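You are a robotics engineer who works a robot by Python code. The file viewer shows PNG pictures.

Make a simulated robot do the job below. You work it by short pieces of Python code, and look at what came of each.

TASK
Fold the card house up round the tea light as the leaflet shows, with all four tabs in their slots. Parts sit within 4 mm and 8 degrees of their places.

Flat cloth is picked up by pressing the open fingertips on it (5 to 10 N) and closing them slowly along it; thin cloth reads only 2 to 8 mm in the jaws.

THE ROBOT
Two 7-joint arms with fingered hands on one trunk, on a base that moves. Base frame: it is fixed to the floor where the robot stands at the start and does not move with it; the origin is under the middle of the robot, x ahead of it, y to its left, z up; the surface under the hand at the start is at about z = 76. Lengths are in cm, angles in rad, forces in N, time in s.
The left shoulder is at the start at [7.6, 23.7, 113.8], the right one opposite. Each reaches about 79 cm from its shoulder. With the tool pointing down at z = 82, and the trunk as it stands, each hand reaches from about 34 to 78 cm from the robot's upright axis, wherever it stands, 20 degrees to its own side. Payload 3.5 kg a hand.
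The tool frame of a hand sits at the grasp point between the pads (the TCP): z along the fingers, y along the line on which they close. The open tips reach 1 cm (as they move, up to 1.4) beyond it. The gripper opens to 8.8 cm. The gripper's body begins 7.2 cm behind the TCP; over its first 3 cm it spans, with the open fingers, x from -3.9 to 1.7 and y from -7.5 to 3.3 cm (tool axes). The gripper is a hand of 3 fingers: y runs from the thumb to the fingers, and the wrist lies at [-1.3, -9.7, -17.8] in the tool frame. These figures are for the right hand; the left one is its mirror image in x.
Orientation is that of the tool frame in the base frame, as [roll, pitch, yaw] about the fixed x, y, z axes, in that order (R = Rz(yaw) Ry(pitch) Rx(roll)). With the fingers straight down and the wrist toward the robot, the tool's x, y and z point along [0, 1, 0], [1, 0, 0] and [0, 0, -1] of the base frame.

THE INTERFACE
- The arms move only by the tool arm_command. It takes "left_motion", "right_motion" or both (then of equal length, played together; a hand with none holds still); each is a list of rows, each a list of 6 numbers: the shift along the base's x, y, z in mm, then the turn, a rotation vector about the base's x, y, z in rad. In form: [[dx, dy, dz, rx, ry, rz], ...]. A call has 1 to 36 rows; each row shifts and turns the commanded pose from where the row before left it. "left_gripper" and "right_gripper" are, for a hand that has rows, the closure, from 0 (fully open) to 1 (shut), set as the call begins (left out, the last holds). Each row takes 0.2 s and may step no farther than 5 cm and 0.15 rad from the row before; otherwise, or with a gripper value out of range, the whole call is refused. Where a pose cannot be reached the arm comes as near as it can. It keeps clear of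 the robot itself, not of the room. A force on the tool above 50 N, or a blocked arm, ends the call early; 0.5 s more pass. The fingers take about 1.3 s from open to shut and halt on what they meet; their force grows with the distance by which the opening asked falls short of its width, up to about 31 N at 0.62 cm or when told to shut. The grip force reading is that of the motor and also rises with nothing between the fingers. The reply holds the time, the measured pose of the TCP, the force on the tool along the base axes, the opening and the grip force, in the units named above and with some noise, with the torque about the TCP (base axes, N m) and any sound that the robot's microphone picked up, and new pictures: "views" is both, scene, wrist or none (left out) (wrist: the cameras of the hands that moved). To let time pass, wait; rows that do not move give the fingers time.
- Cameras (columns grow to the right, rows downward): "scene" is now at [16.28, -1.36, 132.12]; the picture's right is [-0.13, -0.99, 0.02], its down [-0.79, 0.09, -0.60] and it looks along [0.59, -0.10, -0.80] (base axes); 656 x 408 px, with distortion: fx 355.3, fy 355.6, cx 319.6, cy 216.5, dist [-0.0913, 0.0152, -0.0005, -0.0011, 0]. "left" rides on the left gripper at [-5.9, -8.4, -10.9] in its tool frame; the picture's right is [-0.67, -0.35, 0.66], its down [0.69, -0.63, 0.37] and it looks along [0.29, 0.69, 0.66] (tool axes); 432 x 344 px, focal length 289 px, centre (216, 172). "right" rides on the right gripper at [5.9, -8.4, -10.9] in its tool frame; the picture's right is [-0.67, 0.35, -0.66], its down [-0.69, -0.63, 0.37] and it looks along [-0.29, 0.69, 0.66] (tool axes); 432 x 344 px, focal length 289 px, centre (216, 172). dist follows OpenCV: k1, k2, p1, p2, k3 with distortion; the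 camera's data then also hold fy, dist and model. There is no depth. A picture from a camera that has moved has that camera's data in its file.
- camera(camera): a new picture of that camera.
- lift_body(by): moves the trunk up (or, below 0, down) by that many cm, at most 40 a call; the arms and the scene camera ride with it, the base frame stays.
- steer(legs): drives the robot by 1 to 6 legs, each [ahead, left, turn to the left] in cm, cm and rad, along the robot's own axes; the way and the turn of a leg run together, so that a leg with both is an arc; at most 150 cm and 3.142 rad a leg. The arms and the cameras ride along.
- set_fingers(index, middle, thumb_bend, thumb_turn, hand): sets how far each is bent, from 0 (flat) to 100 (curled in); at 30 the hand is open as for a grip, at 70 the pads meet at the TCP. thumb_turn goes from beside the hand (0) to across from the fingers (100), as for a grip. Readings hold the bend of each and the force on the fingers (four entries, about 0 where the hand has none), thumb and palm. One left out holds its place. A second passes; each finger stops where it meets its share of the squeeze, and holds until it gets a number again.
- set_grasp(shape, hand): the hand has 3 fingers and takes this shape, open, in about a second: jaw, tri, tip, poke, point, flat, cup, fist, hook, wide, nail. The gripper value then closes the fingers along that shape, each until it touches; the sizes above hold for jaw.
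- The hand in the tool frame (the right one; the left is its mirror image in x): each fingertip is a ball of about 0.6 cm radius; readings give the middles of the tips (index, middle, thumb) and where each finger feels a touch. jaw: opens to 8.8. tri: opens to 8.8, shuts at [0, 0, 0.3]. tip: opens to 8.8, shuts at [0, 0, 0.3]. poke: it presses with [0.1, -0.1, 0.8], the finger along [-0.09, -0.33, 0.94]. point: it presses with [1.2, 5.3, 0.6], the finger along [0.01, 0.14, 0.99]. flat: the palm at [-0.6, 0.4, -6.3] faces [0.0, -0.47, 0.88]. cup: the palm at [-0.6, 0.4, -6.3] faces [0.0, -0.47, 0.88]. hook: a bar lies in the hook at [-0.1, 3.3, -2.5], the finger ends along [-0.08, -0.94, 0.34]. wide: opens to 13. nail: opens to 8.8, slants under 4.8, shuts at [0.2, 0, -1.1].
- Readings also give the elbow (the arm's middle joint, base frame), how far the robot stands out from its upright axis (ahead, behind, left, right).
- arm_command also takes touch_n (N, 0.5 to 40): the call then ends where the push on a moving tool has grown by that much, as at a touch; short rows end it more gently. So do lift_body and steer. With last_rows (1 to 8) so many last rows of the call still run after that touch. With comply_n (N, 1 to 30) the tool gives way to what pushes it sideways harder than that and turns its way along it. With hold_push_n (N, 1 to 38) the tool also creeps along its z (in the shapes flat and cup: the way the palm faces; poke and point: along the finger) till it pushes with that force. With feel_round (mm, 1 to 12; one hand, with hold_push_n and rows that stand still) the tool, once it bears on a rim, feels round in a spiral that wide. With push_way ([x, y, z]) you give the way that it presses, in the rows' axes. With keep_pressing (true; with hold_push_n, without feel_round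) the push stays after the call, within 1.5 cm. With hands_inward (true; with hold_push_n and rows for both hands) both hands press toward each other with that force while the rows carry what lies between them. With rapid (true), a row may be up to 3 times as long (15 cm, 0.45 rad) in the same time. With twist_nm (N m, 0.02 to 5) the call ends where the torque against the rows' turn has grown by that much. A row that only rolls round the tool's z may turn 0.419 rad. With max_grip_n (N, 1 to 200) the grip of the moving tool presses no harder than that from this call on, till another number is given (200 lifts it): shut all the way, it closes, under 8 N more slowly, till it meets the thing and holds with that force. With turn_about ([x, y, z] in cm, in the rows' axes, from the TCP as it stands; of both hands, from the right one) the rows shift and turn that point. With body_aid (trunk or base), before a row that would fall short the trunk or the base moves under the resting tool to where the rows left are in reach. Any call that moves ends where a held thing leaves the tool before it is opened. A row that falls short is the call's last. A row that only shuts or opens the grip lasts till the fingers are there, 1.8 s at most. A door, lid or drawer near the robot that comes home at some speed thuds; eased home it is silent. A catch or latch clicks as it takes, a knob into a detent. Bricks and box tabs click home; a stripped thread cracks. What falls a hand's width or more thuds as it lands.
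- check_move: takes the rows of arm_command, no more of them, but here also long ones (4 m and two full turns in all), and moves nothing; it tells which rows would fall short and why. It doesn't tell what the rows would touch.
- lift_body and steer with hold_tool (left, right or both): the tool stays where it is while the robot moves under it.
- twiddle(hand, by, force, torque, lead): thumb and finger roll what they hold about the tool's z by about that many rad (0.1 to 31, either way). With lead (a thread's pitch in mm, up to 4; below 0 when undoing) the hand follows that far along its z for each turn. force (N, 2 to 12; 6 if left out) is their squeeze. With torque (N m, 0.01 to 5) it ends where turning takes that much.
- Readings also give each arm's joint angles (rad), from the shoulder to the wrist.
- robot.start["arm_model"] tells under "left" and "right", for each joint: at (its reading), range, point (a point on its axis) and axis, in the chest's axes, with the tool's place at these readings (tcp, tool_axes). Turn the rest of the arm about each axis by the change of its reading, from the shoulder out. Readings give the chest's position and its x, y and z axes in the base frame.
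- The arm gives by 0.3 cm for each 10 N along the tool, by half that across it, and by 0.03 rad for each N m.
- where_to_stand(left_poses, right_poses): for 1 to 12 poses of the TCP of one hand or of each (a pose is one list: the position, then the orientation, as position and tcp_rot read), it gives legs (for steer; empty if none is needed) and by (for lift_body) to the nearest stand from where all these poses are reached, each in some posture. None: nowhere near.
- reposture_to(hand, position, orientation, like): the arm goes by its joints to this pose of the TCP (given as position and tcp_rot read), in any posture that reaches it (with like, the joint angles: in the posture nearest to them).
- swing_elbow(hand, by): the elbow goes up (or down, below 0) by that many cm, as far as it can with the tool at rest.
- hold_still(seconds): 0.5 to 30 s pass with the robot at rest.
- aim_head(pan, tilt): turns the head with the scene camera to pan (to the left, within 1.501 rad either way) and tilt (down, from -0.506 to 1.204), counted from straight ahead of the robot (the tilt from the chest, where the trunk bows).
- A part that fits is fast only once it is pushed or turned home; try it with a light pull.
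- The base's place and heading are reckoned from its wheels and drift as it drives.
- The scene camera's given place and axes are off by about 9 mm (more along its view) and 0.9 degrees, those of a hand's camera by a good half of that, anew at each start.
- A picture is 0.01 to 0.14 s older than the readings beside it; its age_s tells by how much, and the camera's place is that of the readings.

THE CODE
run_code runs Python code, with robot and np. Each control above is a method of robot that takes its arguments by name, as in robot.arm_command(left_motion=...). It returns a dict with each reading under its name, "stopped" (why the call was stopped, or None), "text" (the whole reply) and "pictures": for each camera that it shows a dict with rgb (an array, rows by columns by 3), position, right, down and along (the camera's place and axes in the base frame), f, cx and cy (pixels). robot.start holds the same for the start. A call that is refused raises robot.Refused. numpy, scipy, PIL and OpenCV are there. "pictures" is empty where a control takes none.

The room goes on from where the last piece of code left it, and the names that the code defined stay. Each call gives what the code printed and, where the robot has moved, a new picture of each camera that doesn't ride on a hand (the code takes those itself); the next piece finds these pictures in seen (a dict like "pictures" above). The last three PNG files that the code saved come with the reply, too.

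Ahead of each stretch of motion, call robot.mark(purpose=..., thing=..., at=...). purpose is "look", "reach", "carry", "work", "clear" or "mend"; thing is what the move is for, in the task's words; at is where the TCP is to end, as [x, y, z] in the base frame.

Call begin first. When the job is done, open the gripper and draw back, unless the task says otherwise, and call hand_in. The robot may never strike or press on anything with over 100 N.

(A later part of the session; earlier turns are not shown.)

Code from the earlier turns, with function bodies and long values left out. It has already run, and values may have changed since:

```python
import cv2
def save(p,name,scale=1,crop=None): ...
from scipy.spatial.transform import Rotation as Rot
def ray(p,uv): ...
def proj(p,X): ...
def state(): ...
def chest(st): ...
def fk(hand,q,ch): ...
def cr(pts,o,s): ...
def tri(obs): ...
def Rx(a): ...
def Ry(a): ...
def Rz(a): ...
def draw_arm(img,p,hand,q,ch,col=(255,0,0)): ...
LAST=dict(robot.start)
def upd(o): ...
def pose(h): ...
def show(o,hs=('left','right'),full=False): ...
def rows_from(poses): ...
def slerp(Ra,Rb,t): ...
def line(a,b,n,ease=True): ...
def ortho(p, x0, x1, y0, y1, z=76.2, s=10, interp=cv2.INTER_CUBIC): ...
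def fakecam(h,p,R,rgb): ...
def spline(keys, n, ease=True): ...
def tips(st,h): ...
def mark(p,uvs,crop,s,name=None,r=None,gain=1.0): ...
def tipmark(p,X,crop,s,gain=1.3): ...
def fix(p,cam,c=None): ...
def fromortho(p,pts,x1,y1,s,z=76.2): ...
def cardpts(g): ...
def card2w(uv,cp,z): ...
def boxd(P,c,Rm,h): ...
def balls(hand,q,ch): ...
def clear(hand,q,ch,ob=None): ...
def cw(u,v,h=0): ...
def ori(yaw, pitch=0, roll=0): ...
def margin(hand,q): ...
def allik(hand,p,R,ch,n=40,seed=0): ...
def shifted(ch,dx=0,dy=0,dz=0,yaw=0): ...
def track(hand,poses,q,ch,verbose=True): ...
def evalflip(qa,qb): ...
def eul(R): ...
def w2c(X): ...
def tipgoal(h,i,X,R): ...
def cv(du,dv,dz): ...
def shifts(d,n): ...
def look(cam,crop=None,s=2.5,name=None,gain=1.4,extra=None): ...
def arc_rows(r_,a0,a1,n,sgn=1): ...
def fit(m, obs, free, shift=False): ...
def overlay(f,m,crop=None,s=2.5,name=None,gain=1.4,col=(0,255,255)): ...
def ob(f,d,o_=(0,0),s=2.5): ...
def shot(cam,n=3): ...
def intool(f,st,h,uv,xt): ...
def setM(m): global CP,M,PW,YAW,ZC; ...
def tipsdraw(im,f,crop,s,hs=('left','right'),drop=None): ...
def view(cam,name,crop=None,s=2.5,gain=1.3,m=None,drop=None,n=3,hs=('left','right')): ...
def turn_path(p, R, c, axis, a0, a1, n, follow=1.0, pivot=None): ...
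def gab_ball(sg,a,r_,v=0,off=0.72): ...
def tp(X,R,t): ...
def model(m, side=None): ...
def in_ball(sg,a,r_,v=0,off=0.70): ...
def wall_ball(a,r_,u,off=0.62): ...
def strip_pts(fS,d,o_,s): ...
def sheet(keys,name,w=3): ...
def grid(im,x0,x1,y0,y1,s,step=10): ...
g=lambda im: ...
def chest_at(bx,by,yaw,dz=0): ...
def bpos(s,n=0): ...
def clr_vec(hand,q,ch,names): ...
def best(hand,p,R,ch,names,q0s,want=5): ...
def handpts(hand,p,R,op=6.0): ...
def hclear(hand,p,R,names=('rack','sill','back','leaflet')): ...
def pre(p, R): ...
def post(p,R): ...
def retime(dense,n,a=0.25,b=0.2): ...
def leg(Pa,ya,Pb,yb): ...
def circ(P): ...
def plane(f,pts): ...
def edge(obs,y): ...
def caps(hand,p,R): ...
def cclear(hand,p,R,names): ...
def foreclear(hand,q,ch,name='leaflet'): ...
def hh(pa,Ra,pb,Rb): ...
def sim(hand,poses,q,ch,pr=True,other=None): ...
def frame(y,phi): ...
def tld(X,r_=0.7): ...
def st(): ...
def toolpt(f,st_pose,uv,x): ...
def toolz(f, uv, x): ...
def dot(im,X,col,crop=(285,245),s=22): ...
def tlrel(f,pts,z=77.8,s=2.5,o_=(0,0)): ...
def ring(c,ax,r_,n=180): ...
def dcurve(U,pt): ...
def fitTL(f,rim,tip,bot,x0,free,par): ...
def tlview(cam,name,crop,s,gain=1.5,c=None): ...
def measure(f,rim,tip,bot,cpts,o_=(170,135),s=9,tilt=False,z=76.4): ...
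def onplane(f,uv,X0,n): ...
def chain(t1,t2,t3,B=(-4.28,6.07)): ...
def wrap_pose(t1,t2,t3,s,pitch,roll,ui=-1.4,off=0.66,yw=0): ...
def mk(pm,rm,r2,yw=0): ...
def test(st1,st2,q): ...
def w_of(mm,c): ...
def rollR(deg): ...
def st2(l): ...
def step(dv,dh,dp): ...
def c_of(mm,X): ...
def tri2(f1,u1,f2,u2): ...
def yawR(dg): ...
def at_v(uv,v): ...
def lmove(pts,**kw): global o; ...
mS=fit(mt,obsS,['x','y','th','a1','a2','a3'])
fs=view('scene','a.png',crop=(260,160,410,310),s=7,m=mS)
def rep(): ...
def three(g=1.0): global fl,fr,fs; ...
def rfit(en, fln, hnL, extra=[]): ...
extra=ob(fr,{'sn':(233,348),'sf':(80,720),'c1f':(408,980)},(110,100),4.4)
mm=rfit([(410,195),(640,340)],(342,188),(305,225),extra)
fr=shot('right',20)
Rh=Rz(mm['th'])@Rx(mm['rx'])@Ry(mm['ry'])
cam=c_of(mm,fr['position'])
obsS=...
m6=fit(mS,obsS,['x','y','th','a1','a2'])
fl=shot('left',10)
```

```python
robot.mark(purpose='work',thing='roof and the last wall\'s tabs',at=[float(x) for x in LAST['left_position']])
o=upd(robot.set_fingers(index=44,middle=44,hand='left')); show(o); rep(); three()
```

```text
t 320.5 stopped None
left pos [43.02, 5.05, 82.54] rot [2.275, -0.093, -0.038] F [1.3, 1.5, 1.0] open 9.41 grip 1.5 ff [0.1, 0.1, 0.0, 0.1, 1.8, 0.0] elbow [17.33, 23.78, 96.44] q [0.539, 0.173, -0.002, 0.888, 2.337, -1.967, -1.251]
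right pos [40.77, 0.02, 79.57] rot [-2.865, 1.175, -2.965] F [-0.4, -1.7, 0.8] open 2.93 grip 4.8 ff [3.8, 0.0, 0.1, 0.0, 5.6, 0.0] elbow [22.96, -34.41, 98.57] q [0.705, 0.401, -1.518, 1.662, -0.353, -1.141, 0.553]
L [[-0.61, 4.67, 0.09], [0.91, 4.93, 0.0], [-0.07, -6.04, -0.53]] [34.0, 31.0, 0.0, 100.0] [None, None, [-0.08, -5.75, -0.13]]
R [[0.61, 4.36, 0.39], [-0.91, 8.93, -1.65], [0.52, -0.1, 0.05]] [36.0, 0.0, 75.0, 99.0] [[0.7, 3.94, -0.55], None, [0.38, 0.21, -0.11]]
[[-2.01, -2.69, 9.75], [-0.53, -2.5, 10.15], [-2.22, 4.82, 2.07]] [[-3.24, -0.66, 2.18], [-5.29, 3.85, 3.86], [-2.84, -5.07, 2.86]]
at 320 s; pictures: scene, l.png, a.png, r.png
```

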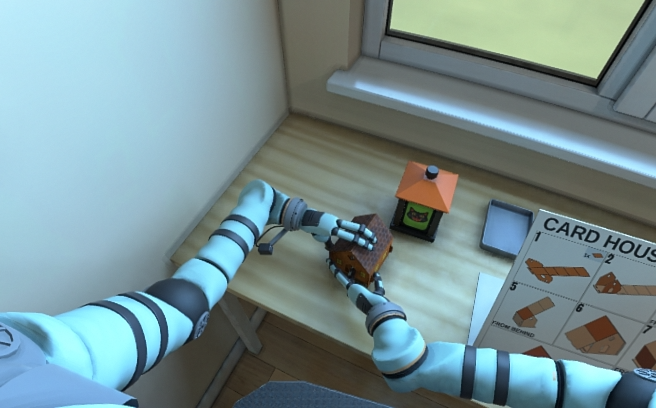

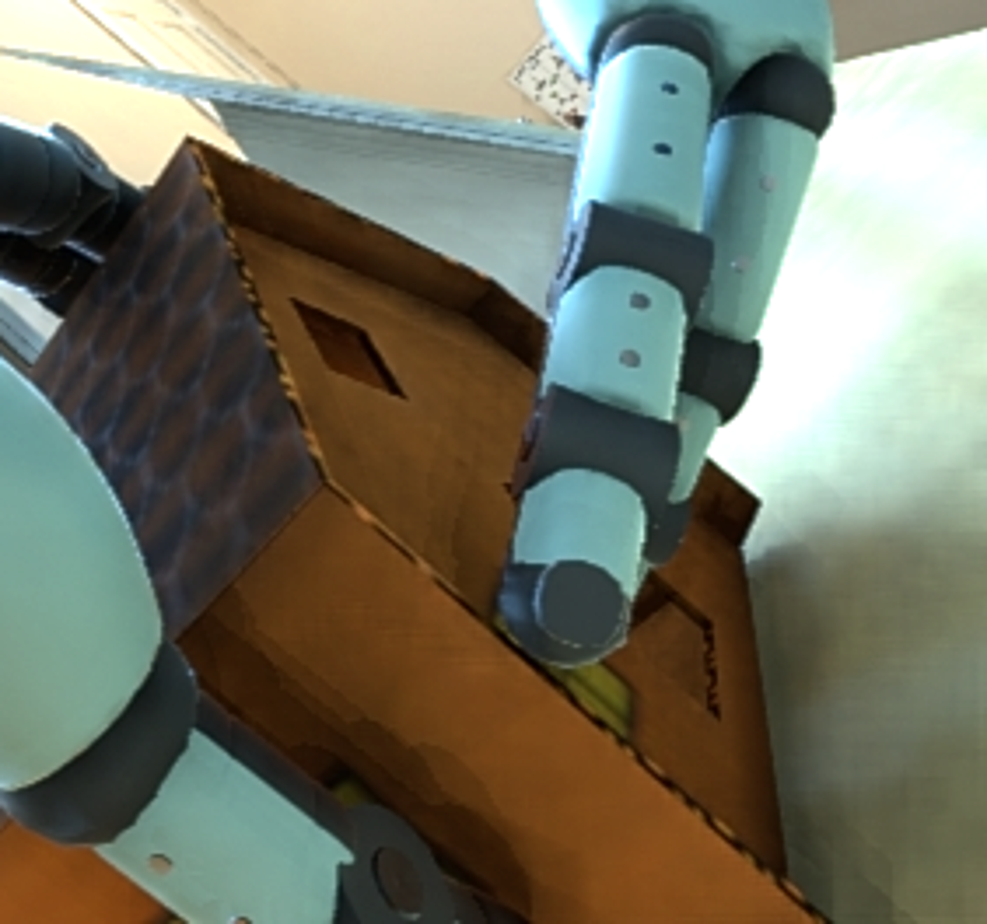

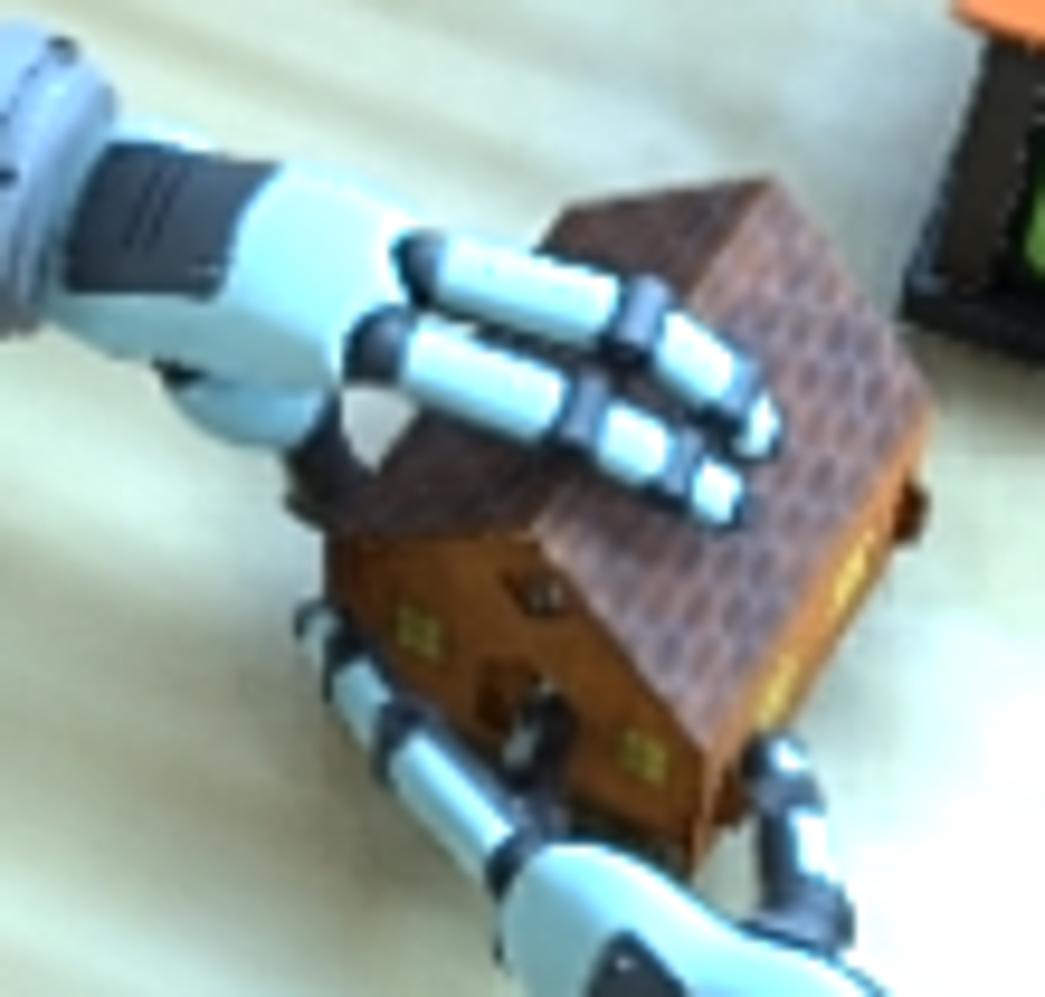

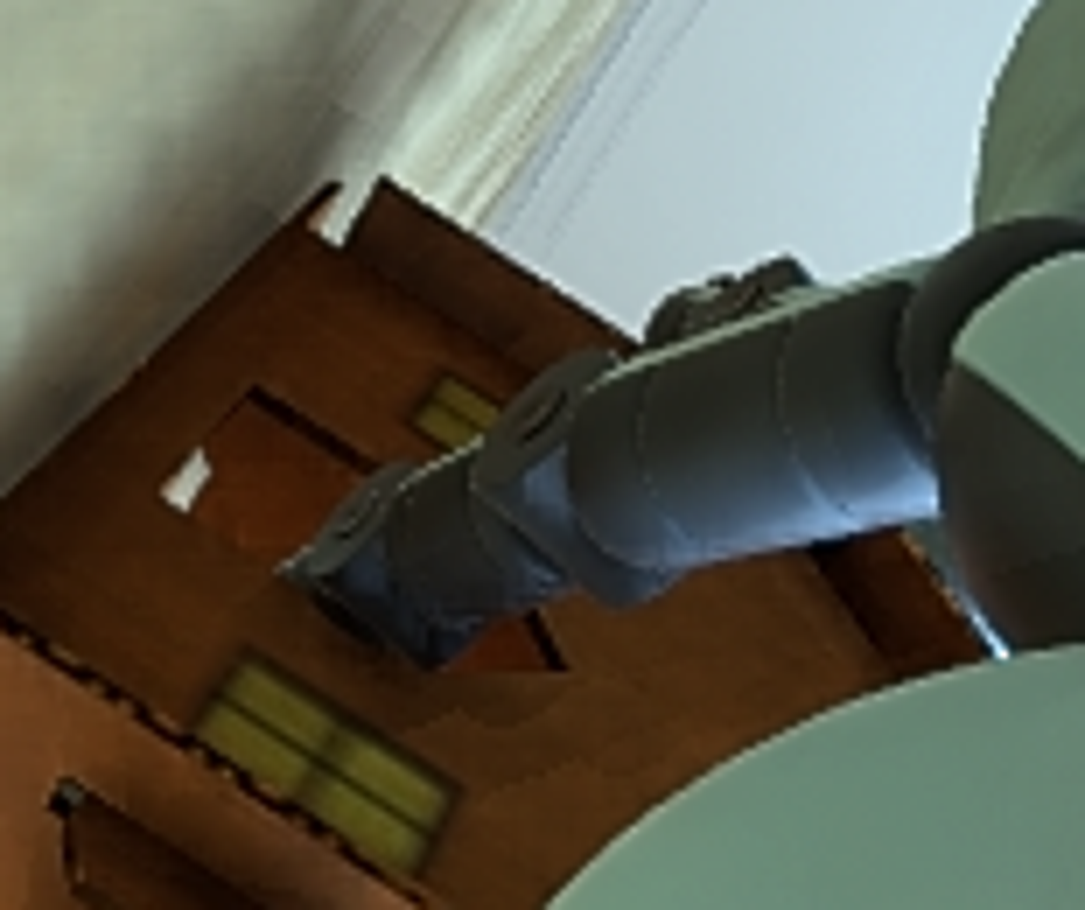

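```python
robot.mark(purpose='work',thing='roof and the last wall\'s tabs',at=[float(x) for x in (pose('left')[0]+cv(0,0,-0.65)).round(1)])
lmove([(0,0,-0.05),(0,0,-0.13),(0,0,-0.24),(0,0,-0.36),(0,0,-0.48),(0,0,-0.58),(0,0,-0.65),(0,0,-0.65),(0,0,-0.65)]); three()
```

```text
t 322.4 stopped None
left pos [42.99, 4.97, 82.25] rot [2.272, -0.093, -0.036] F [-0.4, 0.2, 6.6] open 8.84 grip 5.0 ff [4.7, 2.0, 0.1, 0.1, 2.0, 0.1] elbow [17.55, 23.63, 96.62] q [0.548, 0.171, 0.002, 0.855, 2.337, -1.972, -1.272]
right pos [40.79, 0.09, 79.58] rot [-2.865, 1.175, -2.965] F [-0.9, -0.9, 0.4] open 2.93 grip 4.2 ff [3.8, 0.0, 0.0, 0.0, 5.2, 0.0] elbow [23.01, -34.58, 98.68] q [0.707, 0.398, -1.518, 1.656, -0.351, -1.14, 0.553]
  | left joints allow a turn about the tool's z of: [2.618, -2.269]
  | heard: click, click
L [[-0.49, 3.97, 0.16], [1.0, 4.02, 0.32], [0.09, -6.33, -0.64]] [40.0, 39.0, 0.0, 99.0] [[-0.6, 3.72, -2.58], [0.93, 3.6, 0.27], [0.02, -5.9, -0.2]]
R [[0.61, 4.36, 0.39], [-0.91, 8.93, -1.65], [0.52, -0.1, 0.05]] [36.0, 0.0, 75.0, 98.0] [[0.7, 3.98, -0.43], None, [0.45, 0.21, -0.04]]
[[-1.93, -2.34, 8.9], [-0.43, -2.2, 8.98], [-2.12, 5.02, 1.63]] [[-3.24, -0.59, 2.19], [-5.28, 3.92, 3.87], [-2.84, -4.99, 2.87]]
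at 322 s; pictures: scene, l.png, a.png, r.png
```

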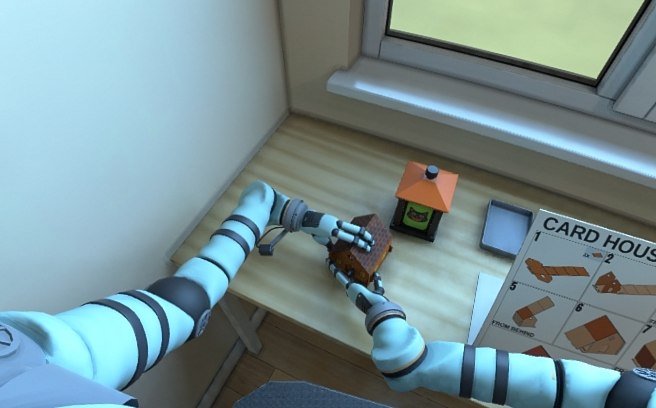

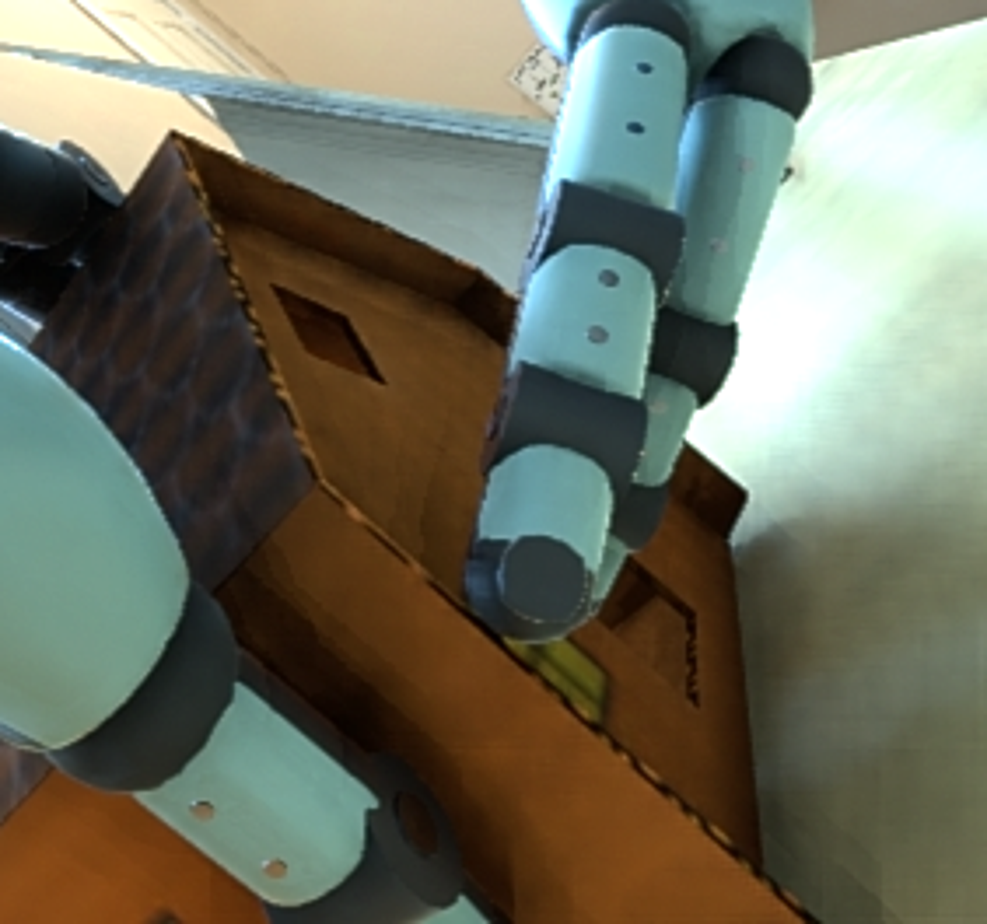

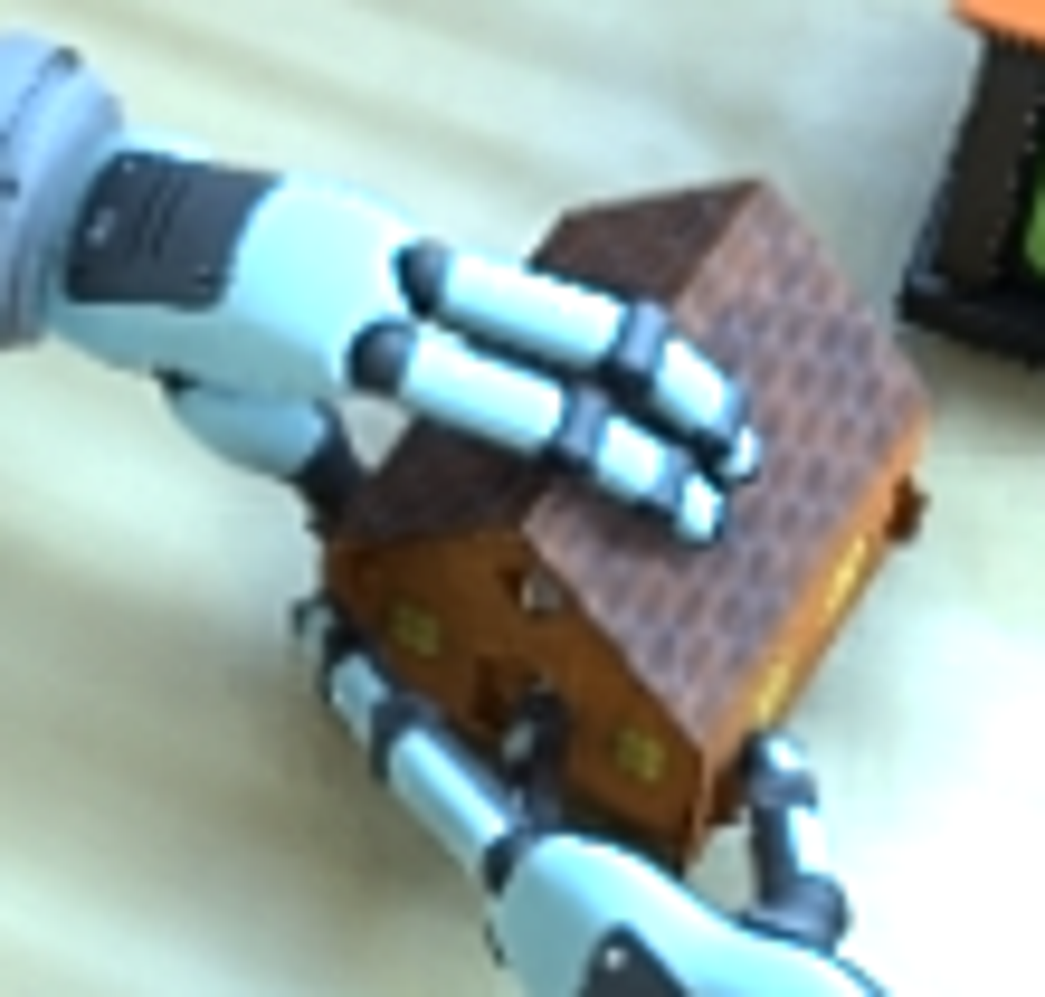

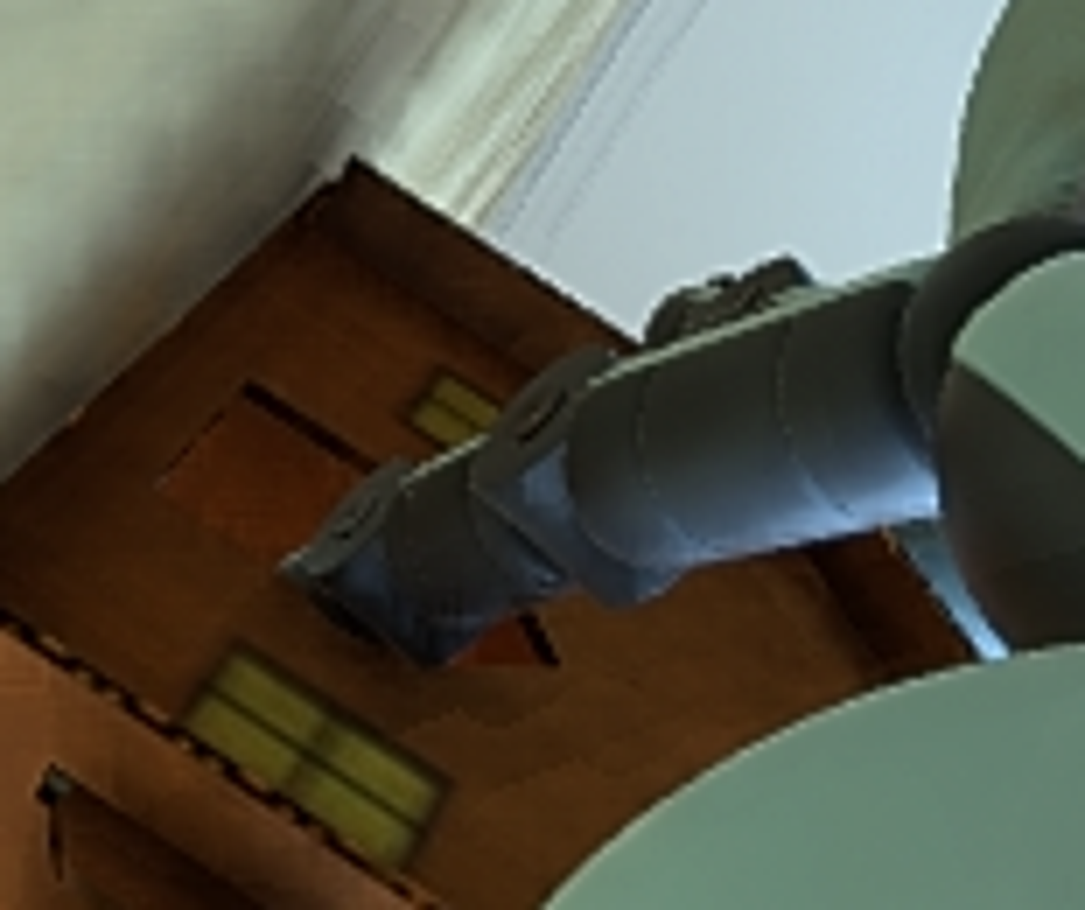

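```python
robot.mark(purpose='clear',thing='side wall of the card house',at=[float(x) for x in LAST['right_position']])
o=upd(robot.set_fingers(index=31,thumb_bend=55,hand='right')); show(o); rep(); three()
mark(fr,[],(110,100,340,340),4.4,'r.png',gain=1.7)
```

```text
t 323.7 stopped None
left pos [42.99, 4.97, 82.24] rot [2.275, -0.092, -0.037] F [-1.2, -0.3, 7.2] open 8.84 grip 4.7 ff [4.7, 2.1, 0.0, 0.0, 2.3, 0.0] elbow [17.55, 23.63, 96.62] q [0.55, 0.171, 0.002, 0.855, 2.337, -1.972, -1.272]
right pos [40.82, 0.21, 79.7] rot [-2.865, 1.175, -2.965] F [0.0, -0.3, 0.3] open 4.85 grip 0.1 ff [0.0, 0.0, 0.0, 0.1, 0.1, 0.0] elbow [23.38, -34.15, 98.73] q [0.707, 0.398, -1.518, 1.658, -0.351, -1.14, 0.552]
L [[-0.49, 3.97, 0.16], [1.0, 4.02, 0.32], [0.09, -6.33, -0.64]] [40.0, 39.0, 0.0, 97.0] [[-0.62, 3.63, -2.62], [0.97, 3.57, 0.33], [-0.01, -5.88, -0.14]]
R [[0.74, 4.97, 0.15], [-0.91, 8.93, -1.65], [0.37, -1.54, 0.37]] [30.0, 0.0, 67.0, 98.0] None
[[-1.92, -2.35, 8.88], [-0.43, -2.21, 8.96], [-2.12, 5.03, 1.64]] [[-3.6, 0.09, 2.22], [-5.28, 4.05, 3.99], [-2.27, -6.23, 3.16]]
at 324 s; pictures: scene, l.png, a.png, r.png
```

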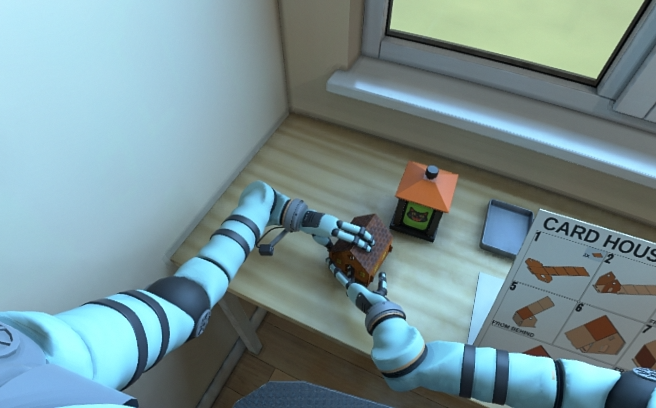

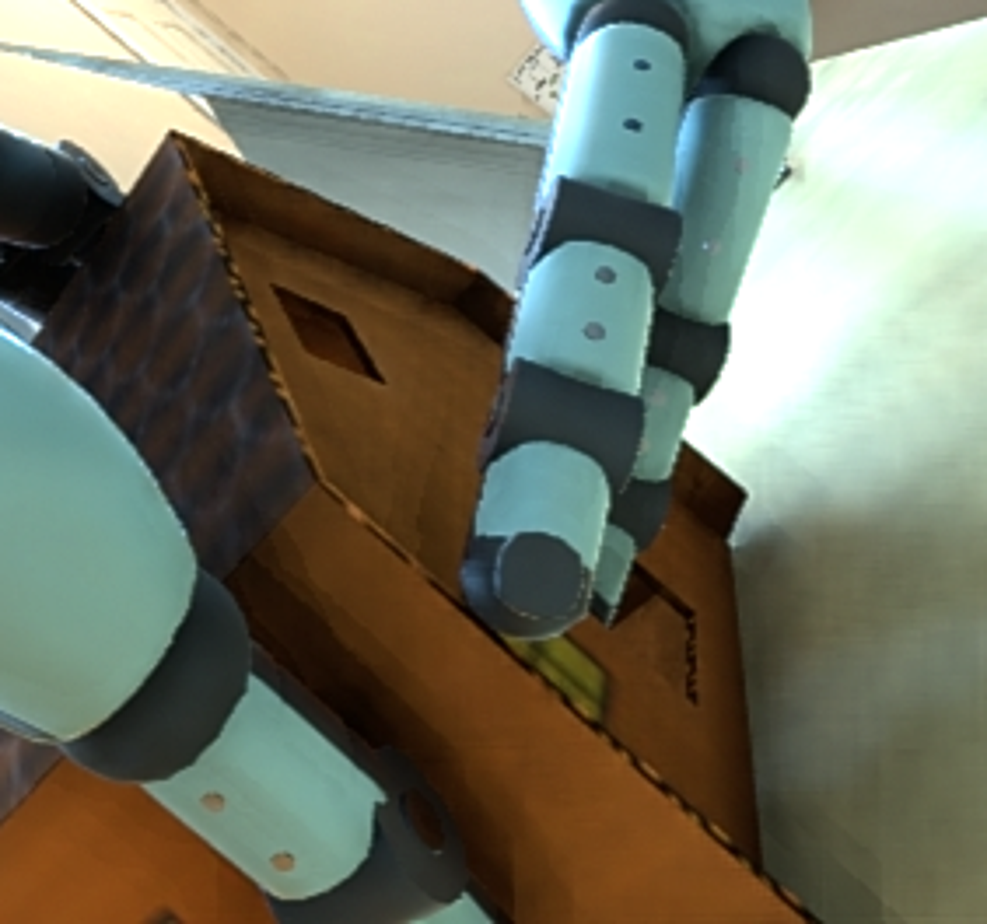

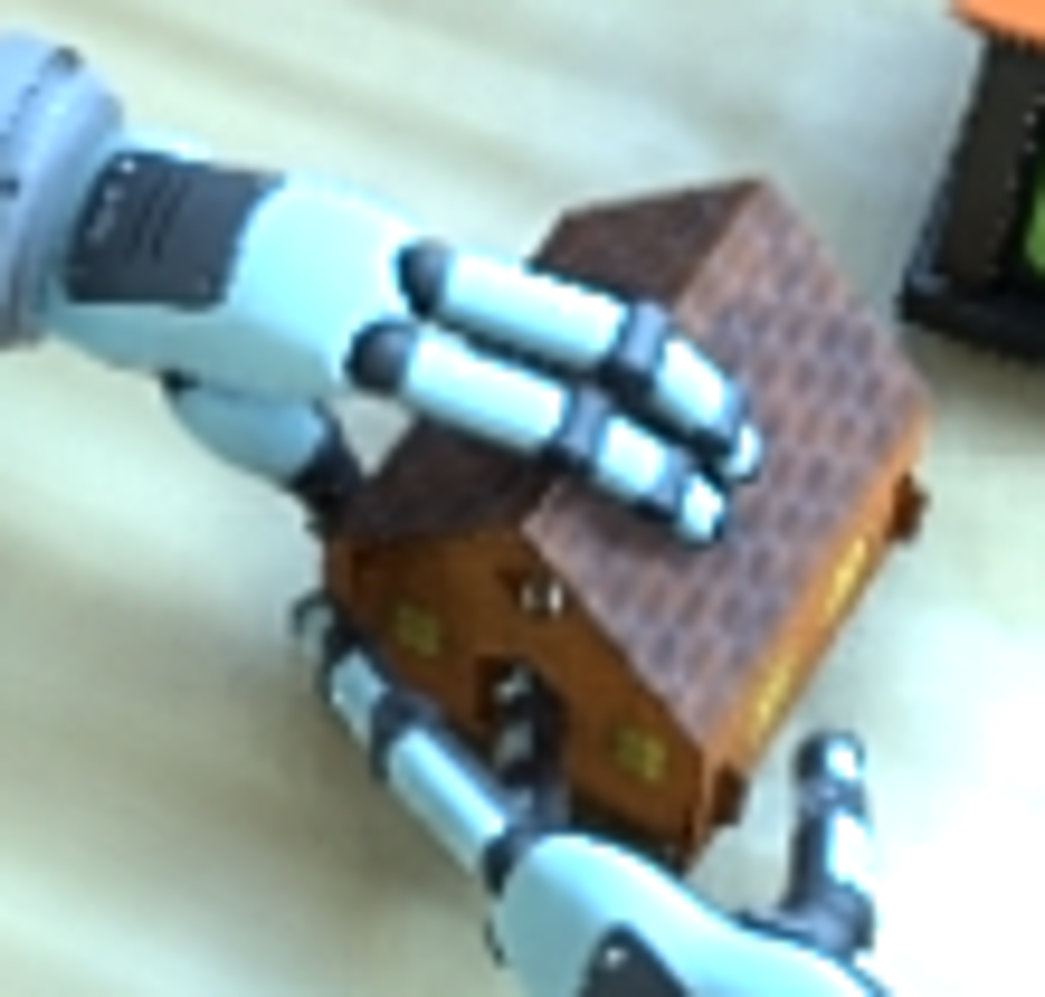

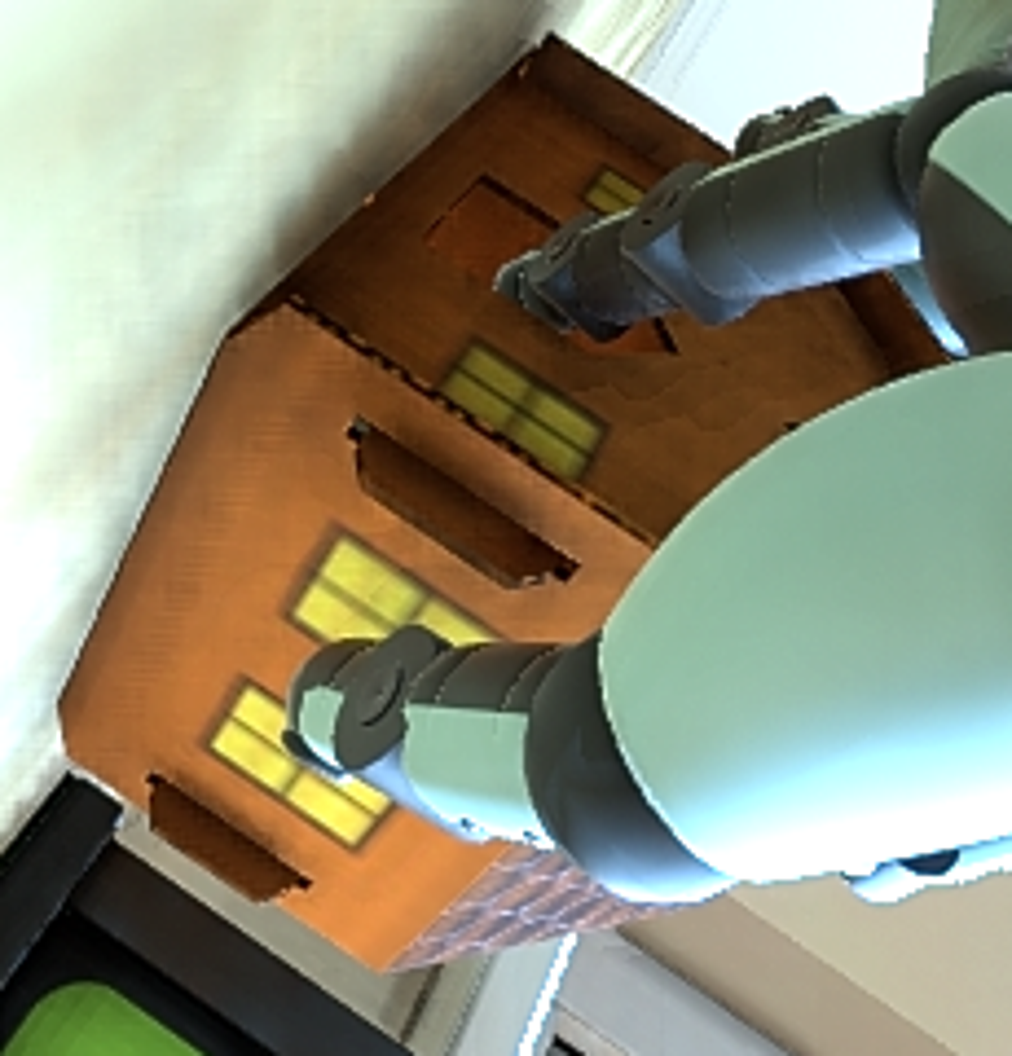

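```python
pR,RR=pose('right'); qR=np.array(LAST['right_joint angles']); ftR=np.array(LAST['right_fingertips']); ch2=chest(LAST)
def kR(du,dv,dh,yaw,tilt): return tp(pR+RR@ftR[0]+cv(du,dv,dh),Rz(yaw)@Rot.from_rotvec(cv(0,1,0)*np.radians(tilt)).as_matrix()@RR,ftR[0])
for end in ((-6,-3,7,16,12),(-6,-2,9,12,15),(-5.5,-4,9,20,15),(-6.5,-1,6,20,10)):
    keys=[(pR,RR),kR(-1.5,0,0.25,1.5,1),kR(-3.0,-0.15,0.9,5,3),kR(*end)]
    pY=retime(spline(keys,300,ease=False),11,0.5,0.3)
    q,r=sim('right',pY,qR,ch2,pr=False); pts=fk('right',q,ch2)[2]
    print(end,np.round(r,2),pts[3].round(0),pts[5].round(0),pY[-1][0].round(1),cclear('right',*pY[-1],['leaflet']),hh(*pY[-1],*pose('left')),robot.check_move(right_motion=rows_from(pY))['text'][:150])
for p,R in pY: print(w2c(p+ftR@R.T).round(1).tolist())
```

```text
(-6, -3, 7, 16, 12) [ 0.    0.41  7.6  45.3 ] [ 27. -40. 106.] [ 24. -13.  98.] [35.9 -1.2 86.5] {'leaflet': (9.9, 'cam')} (13.4, 'knuck', 'knuck') every row is in reach
right fingertips at the last pose, as now bent (base frame): [[34.6, 3.6, 85.4], [33.1, 7.5, 87.5], [36.3, -2.6, 86.0]]
(-6, -2, 9, 12, 15) [ 0.    0.37  7.6  45.3 ] [ 28. -39. 106.] [ 24. -11. 101.] [35.8 -0.3 88.4] {'leaflet': (12.4, 'cam')} (13.0, 'knuck', 'knuck') every row is in reach
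right fingertips at the last pose, as now bent (base frame): [[34.8, 4.5, 87.4], [33.7, 8.5, 89.5], [36.1, -1.7, 88.0]]
(-5.5, -4, 9, 20, 15) [ 0.    0.36  7.6  45.3 ] [ 29. -42. 110.] [ 26. -15. 101.] [36.5 -2.2 88.4] {'leaflet': (9.0, 'cam')} (14.2, 'knuck', 'knuck') every row is in reach
right fingertips at the last pose, as now bent (base frame): [[34.9, 2.5, 87.4], [33.2, 6.3, 89.5], [37.0, -3.5, 87.9]]
(-6.5, -1, 6, 20, 10) [ 0.    0.49  7.6  45.3 ] [ 28. -39. 106.] [ 25. -12.  97.] [36.1  1.  85.5] {'leaflet': (9.4, 'cam')} (12.2, 'knuck', 'knuck') every row is in reach
right fingertips at the last pose, as now bent (base frame): [[34.6, 5.6, 84.4], [32.7, 9.4, 86.4], [36.7, -0.4, 85.0]]
[[-3.6, 0.1, 2.2], [-5.3, 4.0, 4.0], [-2.3, -6.2, 3.2]]
[[-4.0, 0.1, 2.3], [-5.6, 4.0, 4.0], [-2.6, -6.2, 3.2]]
[[-4.5, 0.1, 2.3], [-6.2, 4.0, 4.1], [-3.1, -6.2, 3.3]]
[[-5.3, 0.1, 2.5], [-7.1, 4.0, 4.3], [-3.7, -6.2, 3.4]]
[[-6.2, -0.0, 2.9], [-8.1, 3.8, 4.7], [-4.4, -6.2, 3.8]]
[[-7.0, -0.1, 3.4], [-9.0, 3.6, 5.3], [-5.0, -6.3, 4.3]]
[[-7.8, -0.3, 4.1], [-9.9, 3.4, 6.0], [-5.4, -6.3, 5.0]]
[[-8.6, -0.4, 4.9], [-10.8, 3.2, 6.8], [-5.9, -6.3, 5.7]]
[[-9.2, -0.6, 5.8], [-11.6, 2.9, 7.8], [-6.2, -6.4, 6.6]]
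[[-9.7, -0.8, 6.9], [-12.2, 2.6, 8.9], [-6.5, -6.4, 7.6]]
[[-10.0, -0.9, 7.7], [-12.6, 2.5, 9.7], [-6.5, -6.4, 8.4]]
[[-10.1, -0.9, 8.2], [-12.7, 2.3, 10.3], [-6.6, -6.3, 8.9]]
at 324 s; pictures: scene
```

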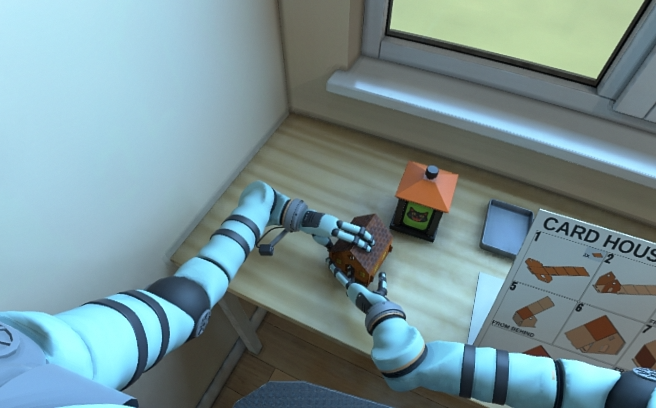

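```python
fs=shot('scene',30)
mt=dict(mS); mt.update(a1=45,a2=90,a3=45)
obsS=ob(fs,{'c2f':(763,180),'c2n':(522,535),'c3f':(562,215),'c3n':(327,550),'c1f':(930,403),'c1n':(703,755)},(295,195),9.5)
mF=fit(mt,obsS,['x','y','th','a1','a2'])
crop=(340,248,364,280); S=30
im=mark(fs,[],crop,S,gain=2.0); im2=im.copy(); P_=model(mF)
def dr(im,X,col,crop,S,f):
    for u in (proj(f,np.array(X))-np.array(crop[:2])+0.5)*S-0.5: cv2.circle(im,(int(u[0]),int(u[1])),1,col,-1)
for a,b in (('nD0','nD1'),('nD1','nD2'),('nD2','nD3'),('nD3','nD0')): dr(im2,np.linspace(P_[a],P_[b],20),(0,255,255),crop,S,fs)
th_=np.linspace(0,2*np.pi,150)
def ringc(mm,r_,h_,du=0,dv=0): return w_of(mm,np.c_[du+r_*np.cos(th_),dv+r_*np.sin(th_),h_+0*th_])
dr(im2,ringc(mF,1.76,1.75),(255,0,0),crop,S,fs); dr(im2,ringc(mF,1.78,0),(0,255,0),crop,S,fs)
save(np.hstack([im,im2]),'a.png')
```

```text
{'x': 44.4, 'y': 4.06, 'th': -13.41, 'a1': 43.56, 'a2': 92.52} res [ 0.3 -0.  -0.  -0.1  0.1  0.4 -0.4 -0.1 -0.2 -0.4  0.2  0.2]
at 324 s; pictures: a.png
```

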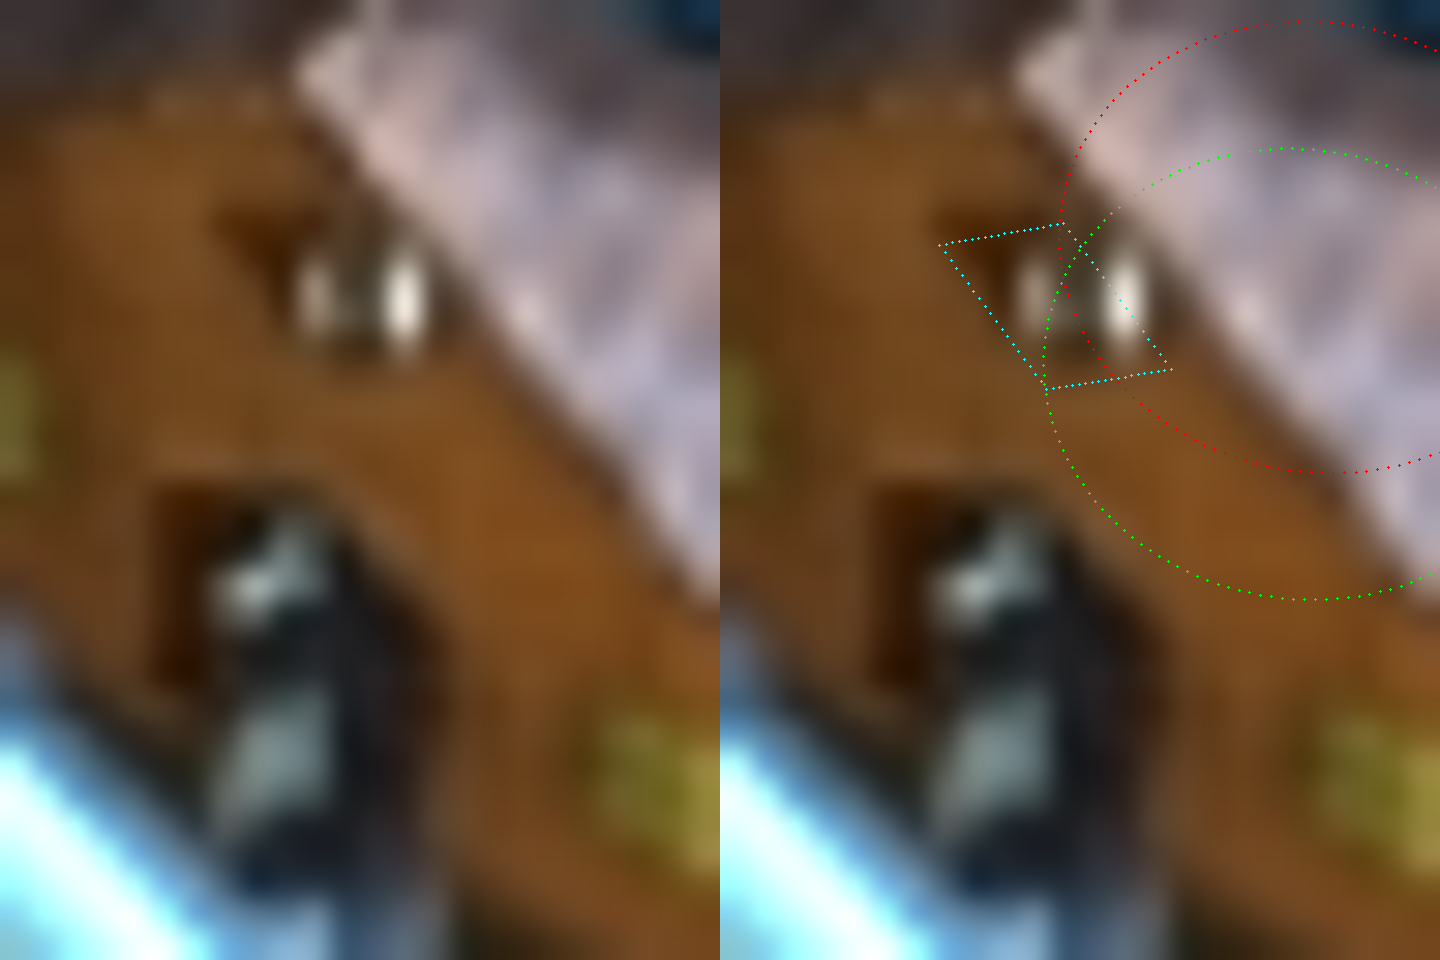

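```python
pL,RL=pose('left')
def camR(p,R):
    return p+R@np.array([5.9,-8.4,-10.9]),R@np.array([-0.67,0.35,-0.66]),R@np.array([-0.69,-0.63,0.37]),R@np.array([-0.29,0.69,0.66])
door=cw(-4,0,2.3); res=[]
for yaw in (0,-10,-20,-30,-40):
  for tilt in (0,10,20,30):
    R=kR(0,0,0,yaw,tilt)[1]
    for al in (8,14):
      for dist in (17,19,21):
        el=np.radians(25); c=door+cv(-np.cos(el)*np.cos(np.radians(al)),-np.cos(el)*np.sin(np.radians(al)),np.sin(el))*dist
        p=c-R@np.array([5.9,-8.4,-10.9]); _,rt,dn,alv=camR(p,R); d=door-c; px=(216+289*(d@rt)/(d@alv),172+289*(d@dn)/(d@alv))
        T=w2c(p+ftR@R.T); wr=p+R@np.array([-1.3,-9.7,-17.8])
        dl=min(np.linalg.norm(x-cc)-r_-0.7 for x in p+ftR@R.T for n,cc,r_ in caps('left',pL,RL))
        if 35<px[0]<150 and 60<px[1]<300 and T[:2,0].max()<-6.3 and T[2,0]<-6.0 and dl>1.5 and wr[0]>20.5:
            res.append((round(float(np.linalg.norm(p-pR)+abs(yaw)/5+tilt/5),1),yaw,tilt,al,dist,np.round(px),T.round(1).tolist(),wr.round(0),round(dl,1),p,R))
res.sort(key=lambda r:r[0])
for r in res[:10]: print(r[:9])
print(len(res))
```

```text
0
at 324 s; pictures: none, as the robot has not moved
```

```python
res=[]
for yaw in (10,0,-10,-20,-30):
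  for tilt in (0,15,30):
    R=kR(0,0,0,yaw,tilt)[1]
    for al,dist in ((14,18),(14,21)):
        el=np.radians(25); c=door+cv(-np.cos(el)*np.cos(np.radians(al)),-np.cos(el)*np.sin(np.radians(al)),np.sin(el))*dist
        p=c-R@np.array([5.9,-8.4,-10.9]); _,rt,dn,alv=camR(p,R); d=door-c; px=(216+289*(d@rt)/(d@alv),172+289*(d@dn)/(d@alv))
        T=w2c(p+ftR@R.T); wr=p+R@np.array([-1.3,-9.7,-17.8])
        dl=min(np.linalg.norm(x-cc)-r_-0.7 for x in p+ftR@R.T for n,cc,r_ in caps('left',pL,RL))
        print(yaw,tilt,dist,np.round(px),T.round(0).tolist(),wr.round(0),round(dl,1))
```

```text
10 0 18 [-115.  334.] [[-13.0, 13.0, 9.0], [-15.0, 16.0, 11.0], [-10.0, 7.0, 10.0]] [21.  4. 95.] 1.0
10 0 21 [-115.  334.] [[-15.0, 12.0, 10.0], [-18.0, 16.0, 12.0], [-13.0, 6.0, 11.0]] [18.  4. 97.] 3.7
10 15 18 [-22. 411.] [[-13.0, 13.0, 7.0], [-15.0, 16.0, 9.0], [-11.0, 7.0, 7.0]] [23.  4. 96.] -0.2
10 15 21 [-22. 411.] [[-16.0, 12.0, 8.0], [-18.0, 16.0, 10.0], [-13.0, 6.0, 8.0]] [20.  4. 97.] 2.8
10 30 18 [ 70. 482.] [[-14.0, 12.0, 4.0], [-16.0, 16.0, 7.0], [-12.0, 6.0, 4.0]] [26.  4. 96.] 1.2
10 30 21 [ 70. 482.] [[-17.0, 12.0, 6.0], [-18.0, 15.0, 8.0], [-14.0, 6.0, 6.0]] [23.  4. 97.] 3.6
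0 0 18 [-38. 274.] [[-10.0, 11.0, 9.0], [-12.0, 15.0, 11.0], [-9.0, 5.0, 10.0]] [21.  5. 95.] 1.4
0 0 21 [-38. 274.] [[-12.0, 10.0, 10.0], [-14.0, 14.0, 12.0], [-11.0, 4.0, 11.0]] [18.  5. 97.] 3.0
0 15 18 [ 36. 341.] [[-10.0, 11.0, 7.0], [-12.0, 15.0, 9.0], [-9.0, 5.0, 7.0]] [23.  4. 96.] -0.1
0 15 21 [ 36. 341.] [[-13.0, 10.0, 8.0], [-14.0, 14.0, 10.0], [-11.0, 4.0, 8.0]] [20.  4. 97.] 1.6
0 30 18 [113. 401.] [[-12.0, 11.0, 4.0], [-12.0, 15.0, 7.0], [-10.0, 5.0, 4.0]] [26.  4. 96.] -1.0
0 30 21 [113. 401.] [[-14.0, 10.0, 6.0], [-15.0, 14.0, 8.0], [-13.0, 4.0, 6.0]] [23.  4. 97.] 1.6
-10 0 18 [ 17. 225.] [[-7.0, 9.0, 9.0], [-8.0, 13.0, 11.0], [-7.0, 3.0, 10.0]] [21.  6. 95.] 0.1
-10 0 21 [ 17. 225.] [[-10.0, 9.0, 10.0], [-11.0, 13.0, 12.0], [-10.0, 2.0, 11.0]] [18.  6. 97.] 3.0
-10 15 18 [ 78. 286.] [[-8.0, 9.0, 7.0], [-8.0, 13.0, 9.0], [-8.0, 3.0, 7.0]] [23.  5. 96.] -0.3
-10 15 21 [ 78. 286.] [[-11.0, 9.0, 8.0], [-11.0, 13.0, 10.0], [-10.0, 2.0, 8.0]] [20.  4. 97.] 1.4
-10 30 18 [143. 337.] [[-9.0, 9.0, 4.0], [-9.0, 13.0, 7.0], [-9.0, 3.0, 4.0]] [25.  3. 96.] -0.8
-10 30 21 [143. 337.] [[-12.0, 9.0, 6.0], [-12.0, 13.0, 8.0], [-11.0, 2.0, 6.0]] [23.  3. 97.] -0.5
-20 0 18 [ 59. 183.] [[-5.0, 7.0, 9.0], [-6.0, 11.0, 11.0], [-6.0, 0.0, 10.0]] [21.  6. 95.] -1.5
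-20 0 21 [ 59. 183.] [[-8.0, 6.0, 10.0], [-8.0, 10.0, 12.0], [-9.0, -0.0, 11.0]] [18.  6. 97.] 1.2
-20 15 18 [109. 237.] [[-6.0, 7.0, 7.0], [-6.0, 11.0, 9.0], [-7.0, 1.0, 7.0]] [23.  5. 96.] -1.4
-20 15 21 [109. 237.] [[-8.0, 6.0, 8.0], [-8.0, 10.0, 10.0], [-9.0, -0.0, 8.0]] [20.  5. 97.] 0.8
-20 30 18 [164. 282.] [[-7.0, 7.0, 4.0], [-6.0, 11.0, 7.0], [-8.0, 1.0, 4.0]] [25.  3. 96.] -0.1
-20 30 21 [164. 282.] [[-10.0, 7.0, 6.0], [-9.0, 11.0, 8.0], [-10.0, 0.0, 6.0]] [22.  3. 97.] 1.4
-30 0 18 [ 93. 142.] [[-4.0, 4.0, 9.0], [-3.0, 8.0, 11.0], [-6.0, -2.0, 10.0]] [21.  7. 95.] -2.3
-30 0 21 [ 93. 142.] [[-6.0, 3.0, 10.0], [-6.0, 8.0, 12.0], [-8.0, -3.0, 11.0]] [18.  7. 97.] 0.4
-30 15 18 [133. 193.] [[-4.0, 4.0, 7.0], [-3.0, 8.0, 9.0], [-6.0, -2.0, 7.0]] [23.  5. 96.] -2.6
-30 15 21 [133. 193.] [[-7.0, 4.0, 8.0], [-6.0, 8.0, 10.0], [-9.0, -3.0, 8.0]] [20.  5. 97.] -0.4
-30 30 18 [179. 234.] [[-5.0, 5.0, 4.0], [-4.0, 9.0, 7.0], [-7.0, -1.0, 4.0]] [25.  3. 96.] -0.7
-30 30 21 [179. 234.] [[-8.0, 4.0, 6.0], [-6.0, 8.0, 8.0], [-10.0, -2.0, 6.0]] [22.  3. 97.] 0.3
at 324 s; pictures: none, as the robot has not moved
```

```python
keys=[(pR,RR),kR(-1.5,0,0.2,1,1.5),kR(-3.0,0,0.6,2,6),kR(-4.2,0.3,1.2,2,11)]
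pY=retime(spline(keys,300,ease=False),8,0.35,0.3); rowsY=rows_from(pY)
q,r=sim('right',pY,qR,ch2,pr=False); print(np.round(r,2),fk('right',q,ch2)[2][5].round(0),w2c(pY[-1][0]+ftR@pY[-1][1].T).round(1).tolist())
c_=robot.check_move(right_motion=rowsY)['text']; print(c_); assert c_.startswith('every row')
robot.mark(purpose='clear',thing='card house',at=[float(x) for x in pY[-1][0].round(1)])
o=upd(robot.arm_command(right_motion=rowsY,left_motion=[[0.0]*6]*len(rowsY),left_gripper=0.0)); show(o); rep(); three()
mark(fr,[],(100,60,340,300),4.2,'r.png',gain=1.7)
```

```text
[ 0.    0.69  7.6  45.2 ] [22. -7. 92.] [[-7.8, 0.4, 3.4], [-9.2, 4.3, 5.5], [-6.1, -5.9, 4.1]]
every row is in reach
right fingertips at the last pose, as now bent (base frame): [[37.1, 6.3, 79.6], [36.6, 10.5, 81.6], [37.3, 0.0, 80.2]]
t 325.8 stopped None
left pos [43.02, 5.0, 81.89] rot [2.273, -0.091, -0.037] F [0.6, -0.2, 0.1] open 12.96 grip 0.0 ff [0.0, 0.0, 0.0, 0.0, 0.0, 0.1] elbow [17.2, 23.75, 96.32] q [0.55, 0.169, 0.003, 0.846, 2.335, -1.972, -1.279]
right pos [37.23, 1.49, 80.74] rot [-3.009, 0.995, -3.059] F [-1.5, 0.3, -0.7] open 5.9 grip 0.0 ff [0.0, 0.0, 0.0, 0.0, 0.1, 0.0] elbow [23.41, -35.19, 99.31] q [0.716, 0.424, -1.497, 1.813, -0.12, -1.157, 0.487]
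  | left joints allow a turn about the tool's z of: [2.618, -2.269]
  | right joints allow a turn about the tool's z of: [1.571, -2.443]
L [[-0.51, 7.12, -1.26], [0.9, 7.08, -1.03], [-0.02, -7.05, -1.28]] [13.0, 15.0, 0.0, 100.0] None
R [[0.58, 4.91, 0.28], [-0.91, 8.93, -1.65], [0.12, -2.59, 0.34]] [31.0, 0.0, 41.0, 100.0] None
[[-2.03, -3.3, 11.85], [-0.61, -3.17, 11.8], [-2.38, 5.97, 1.13]] [[-7.57, 0.45, 3.53], [-9.22, 4.37, 5.53], [-5.76, -6.79, 4.42]]
at 326 s; pictures: scene, l.png, a.png, r.png
```

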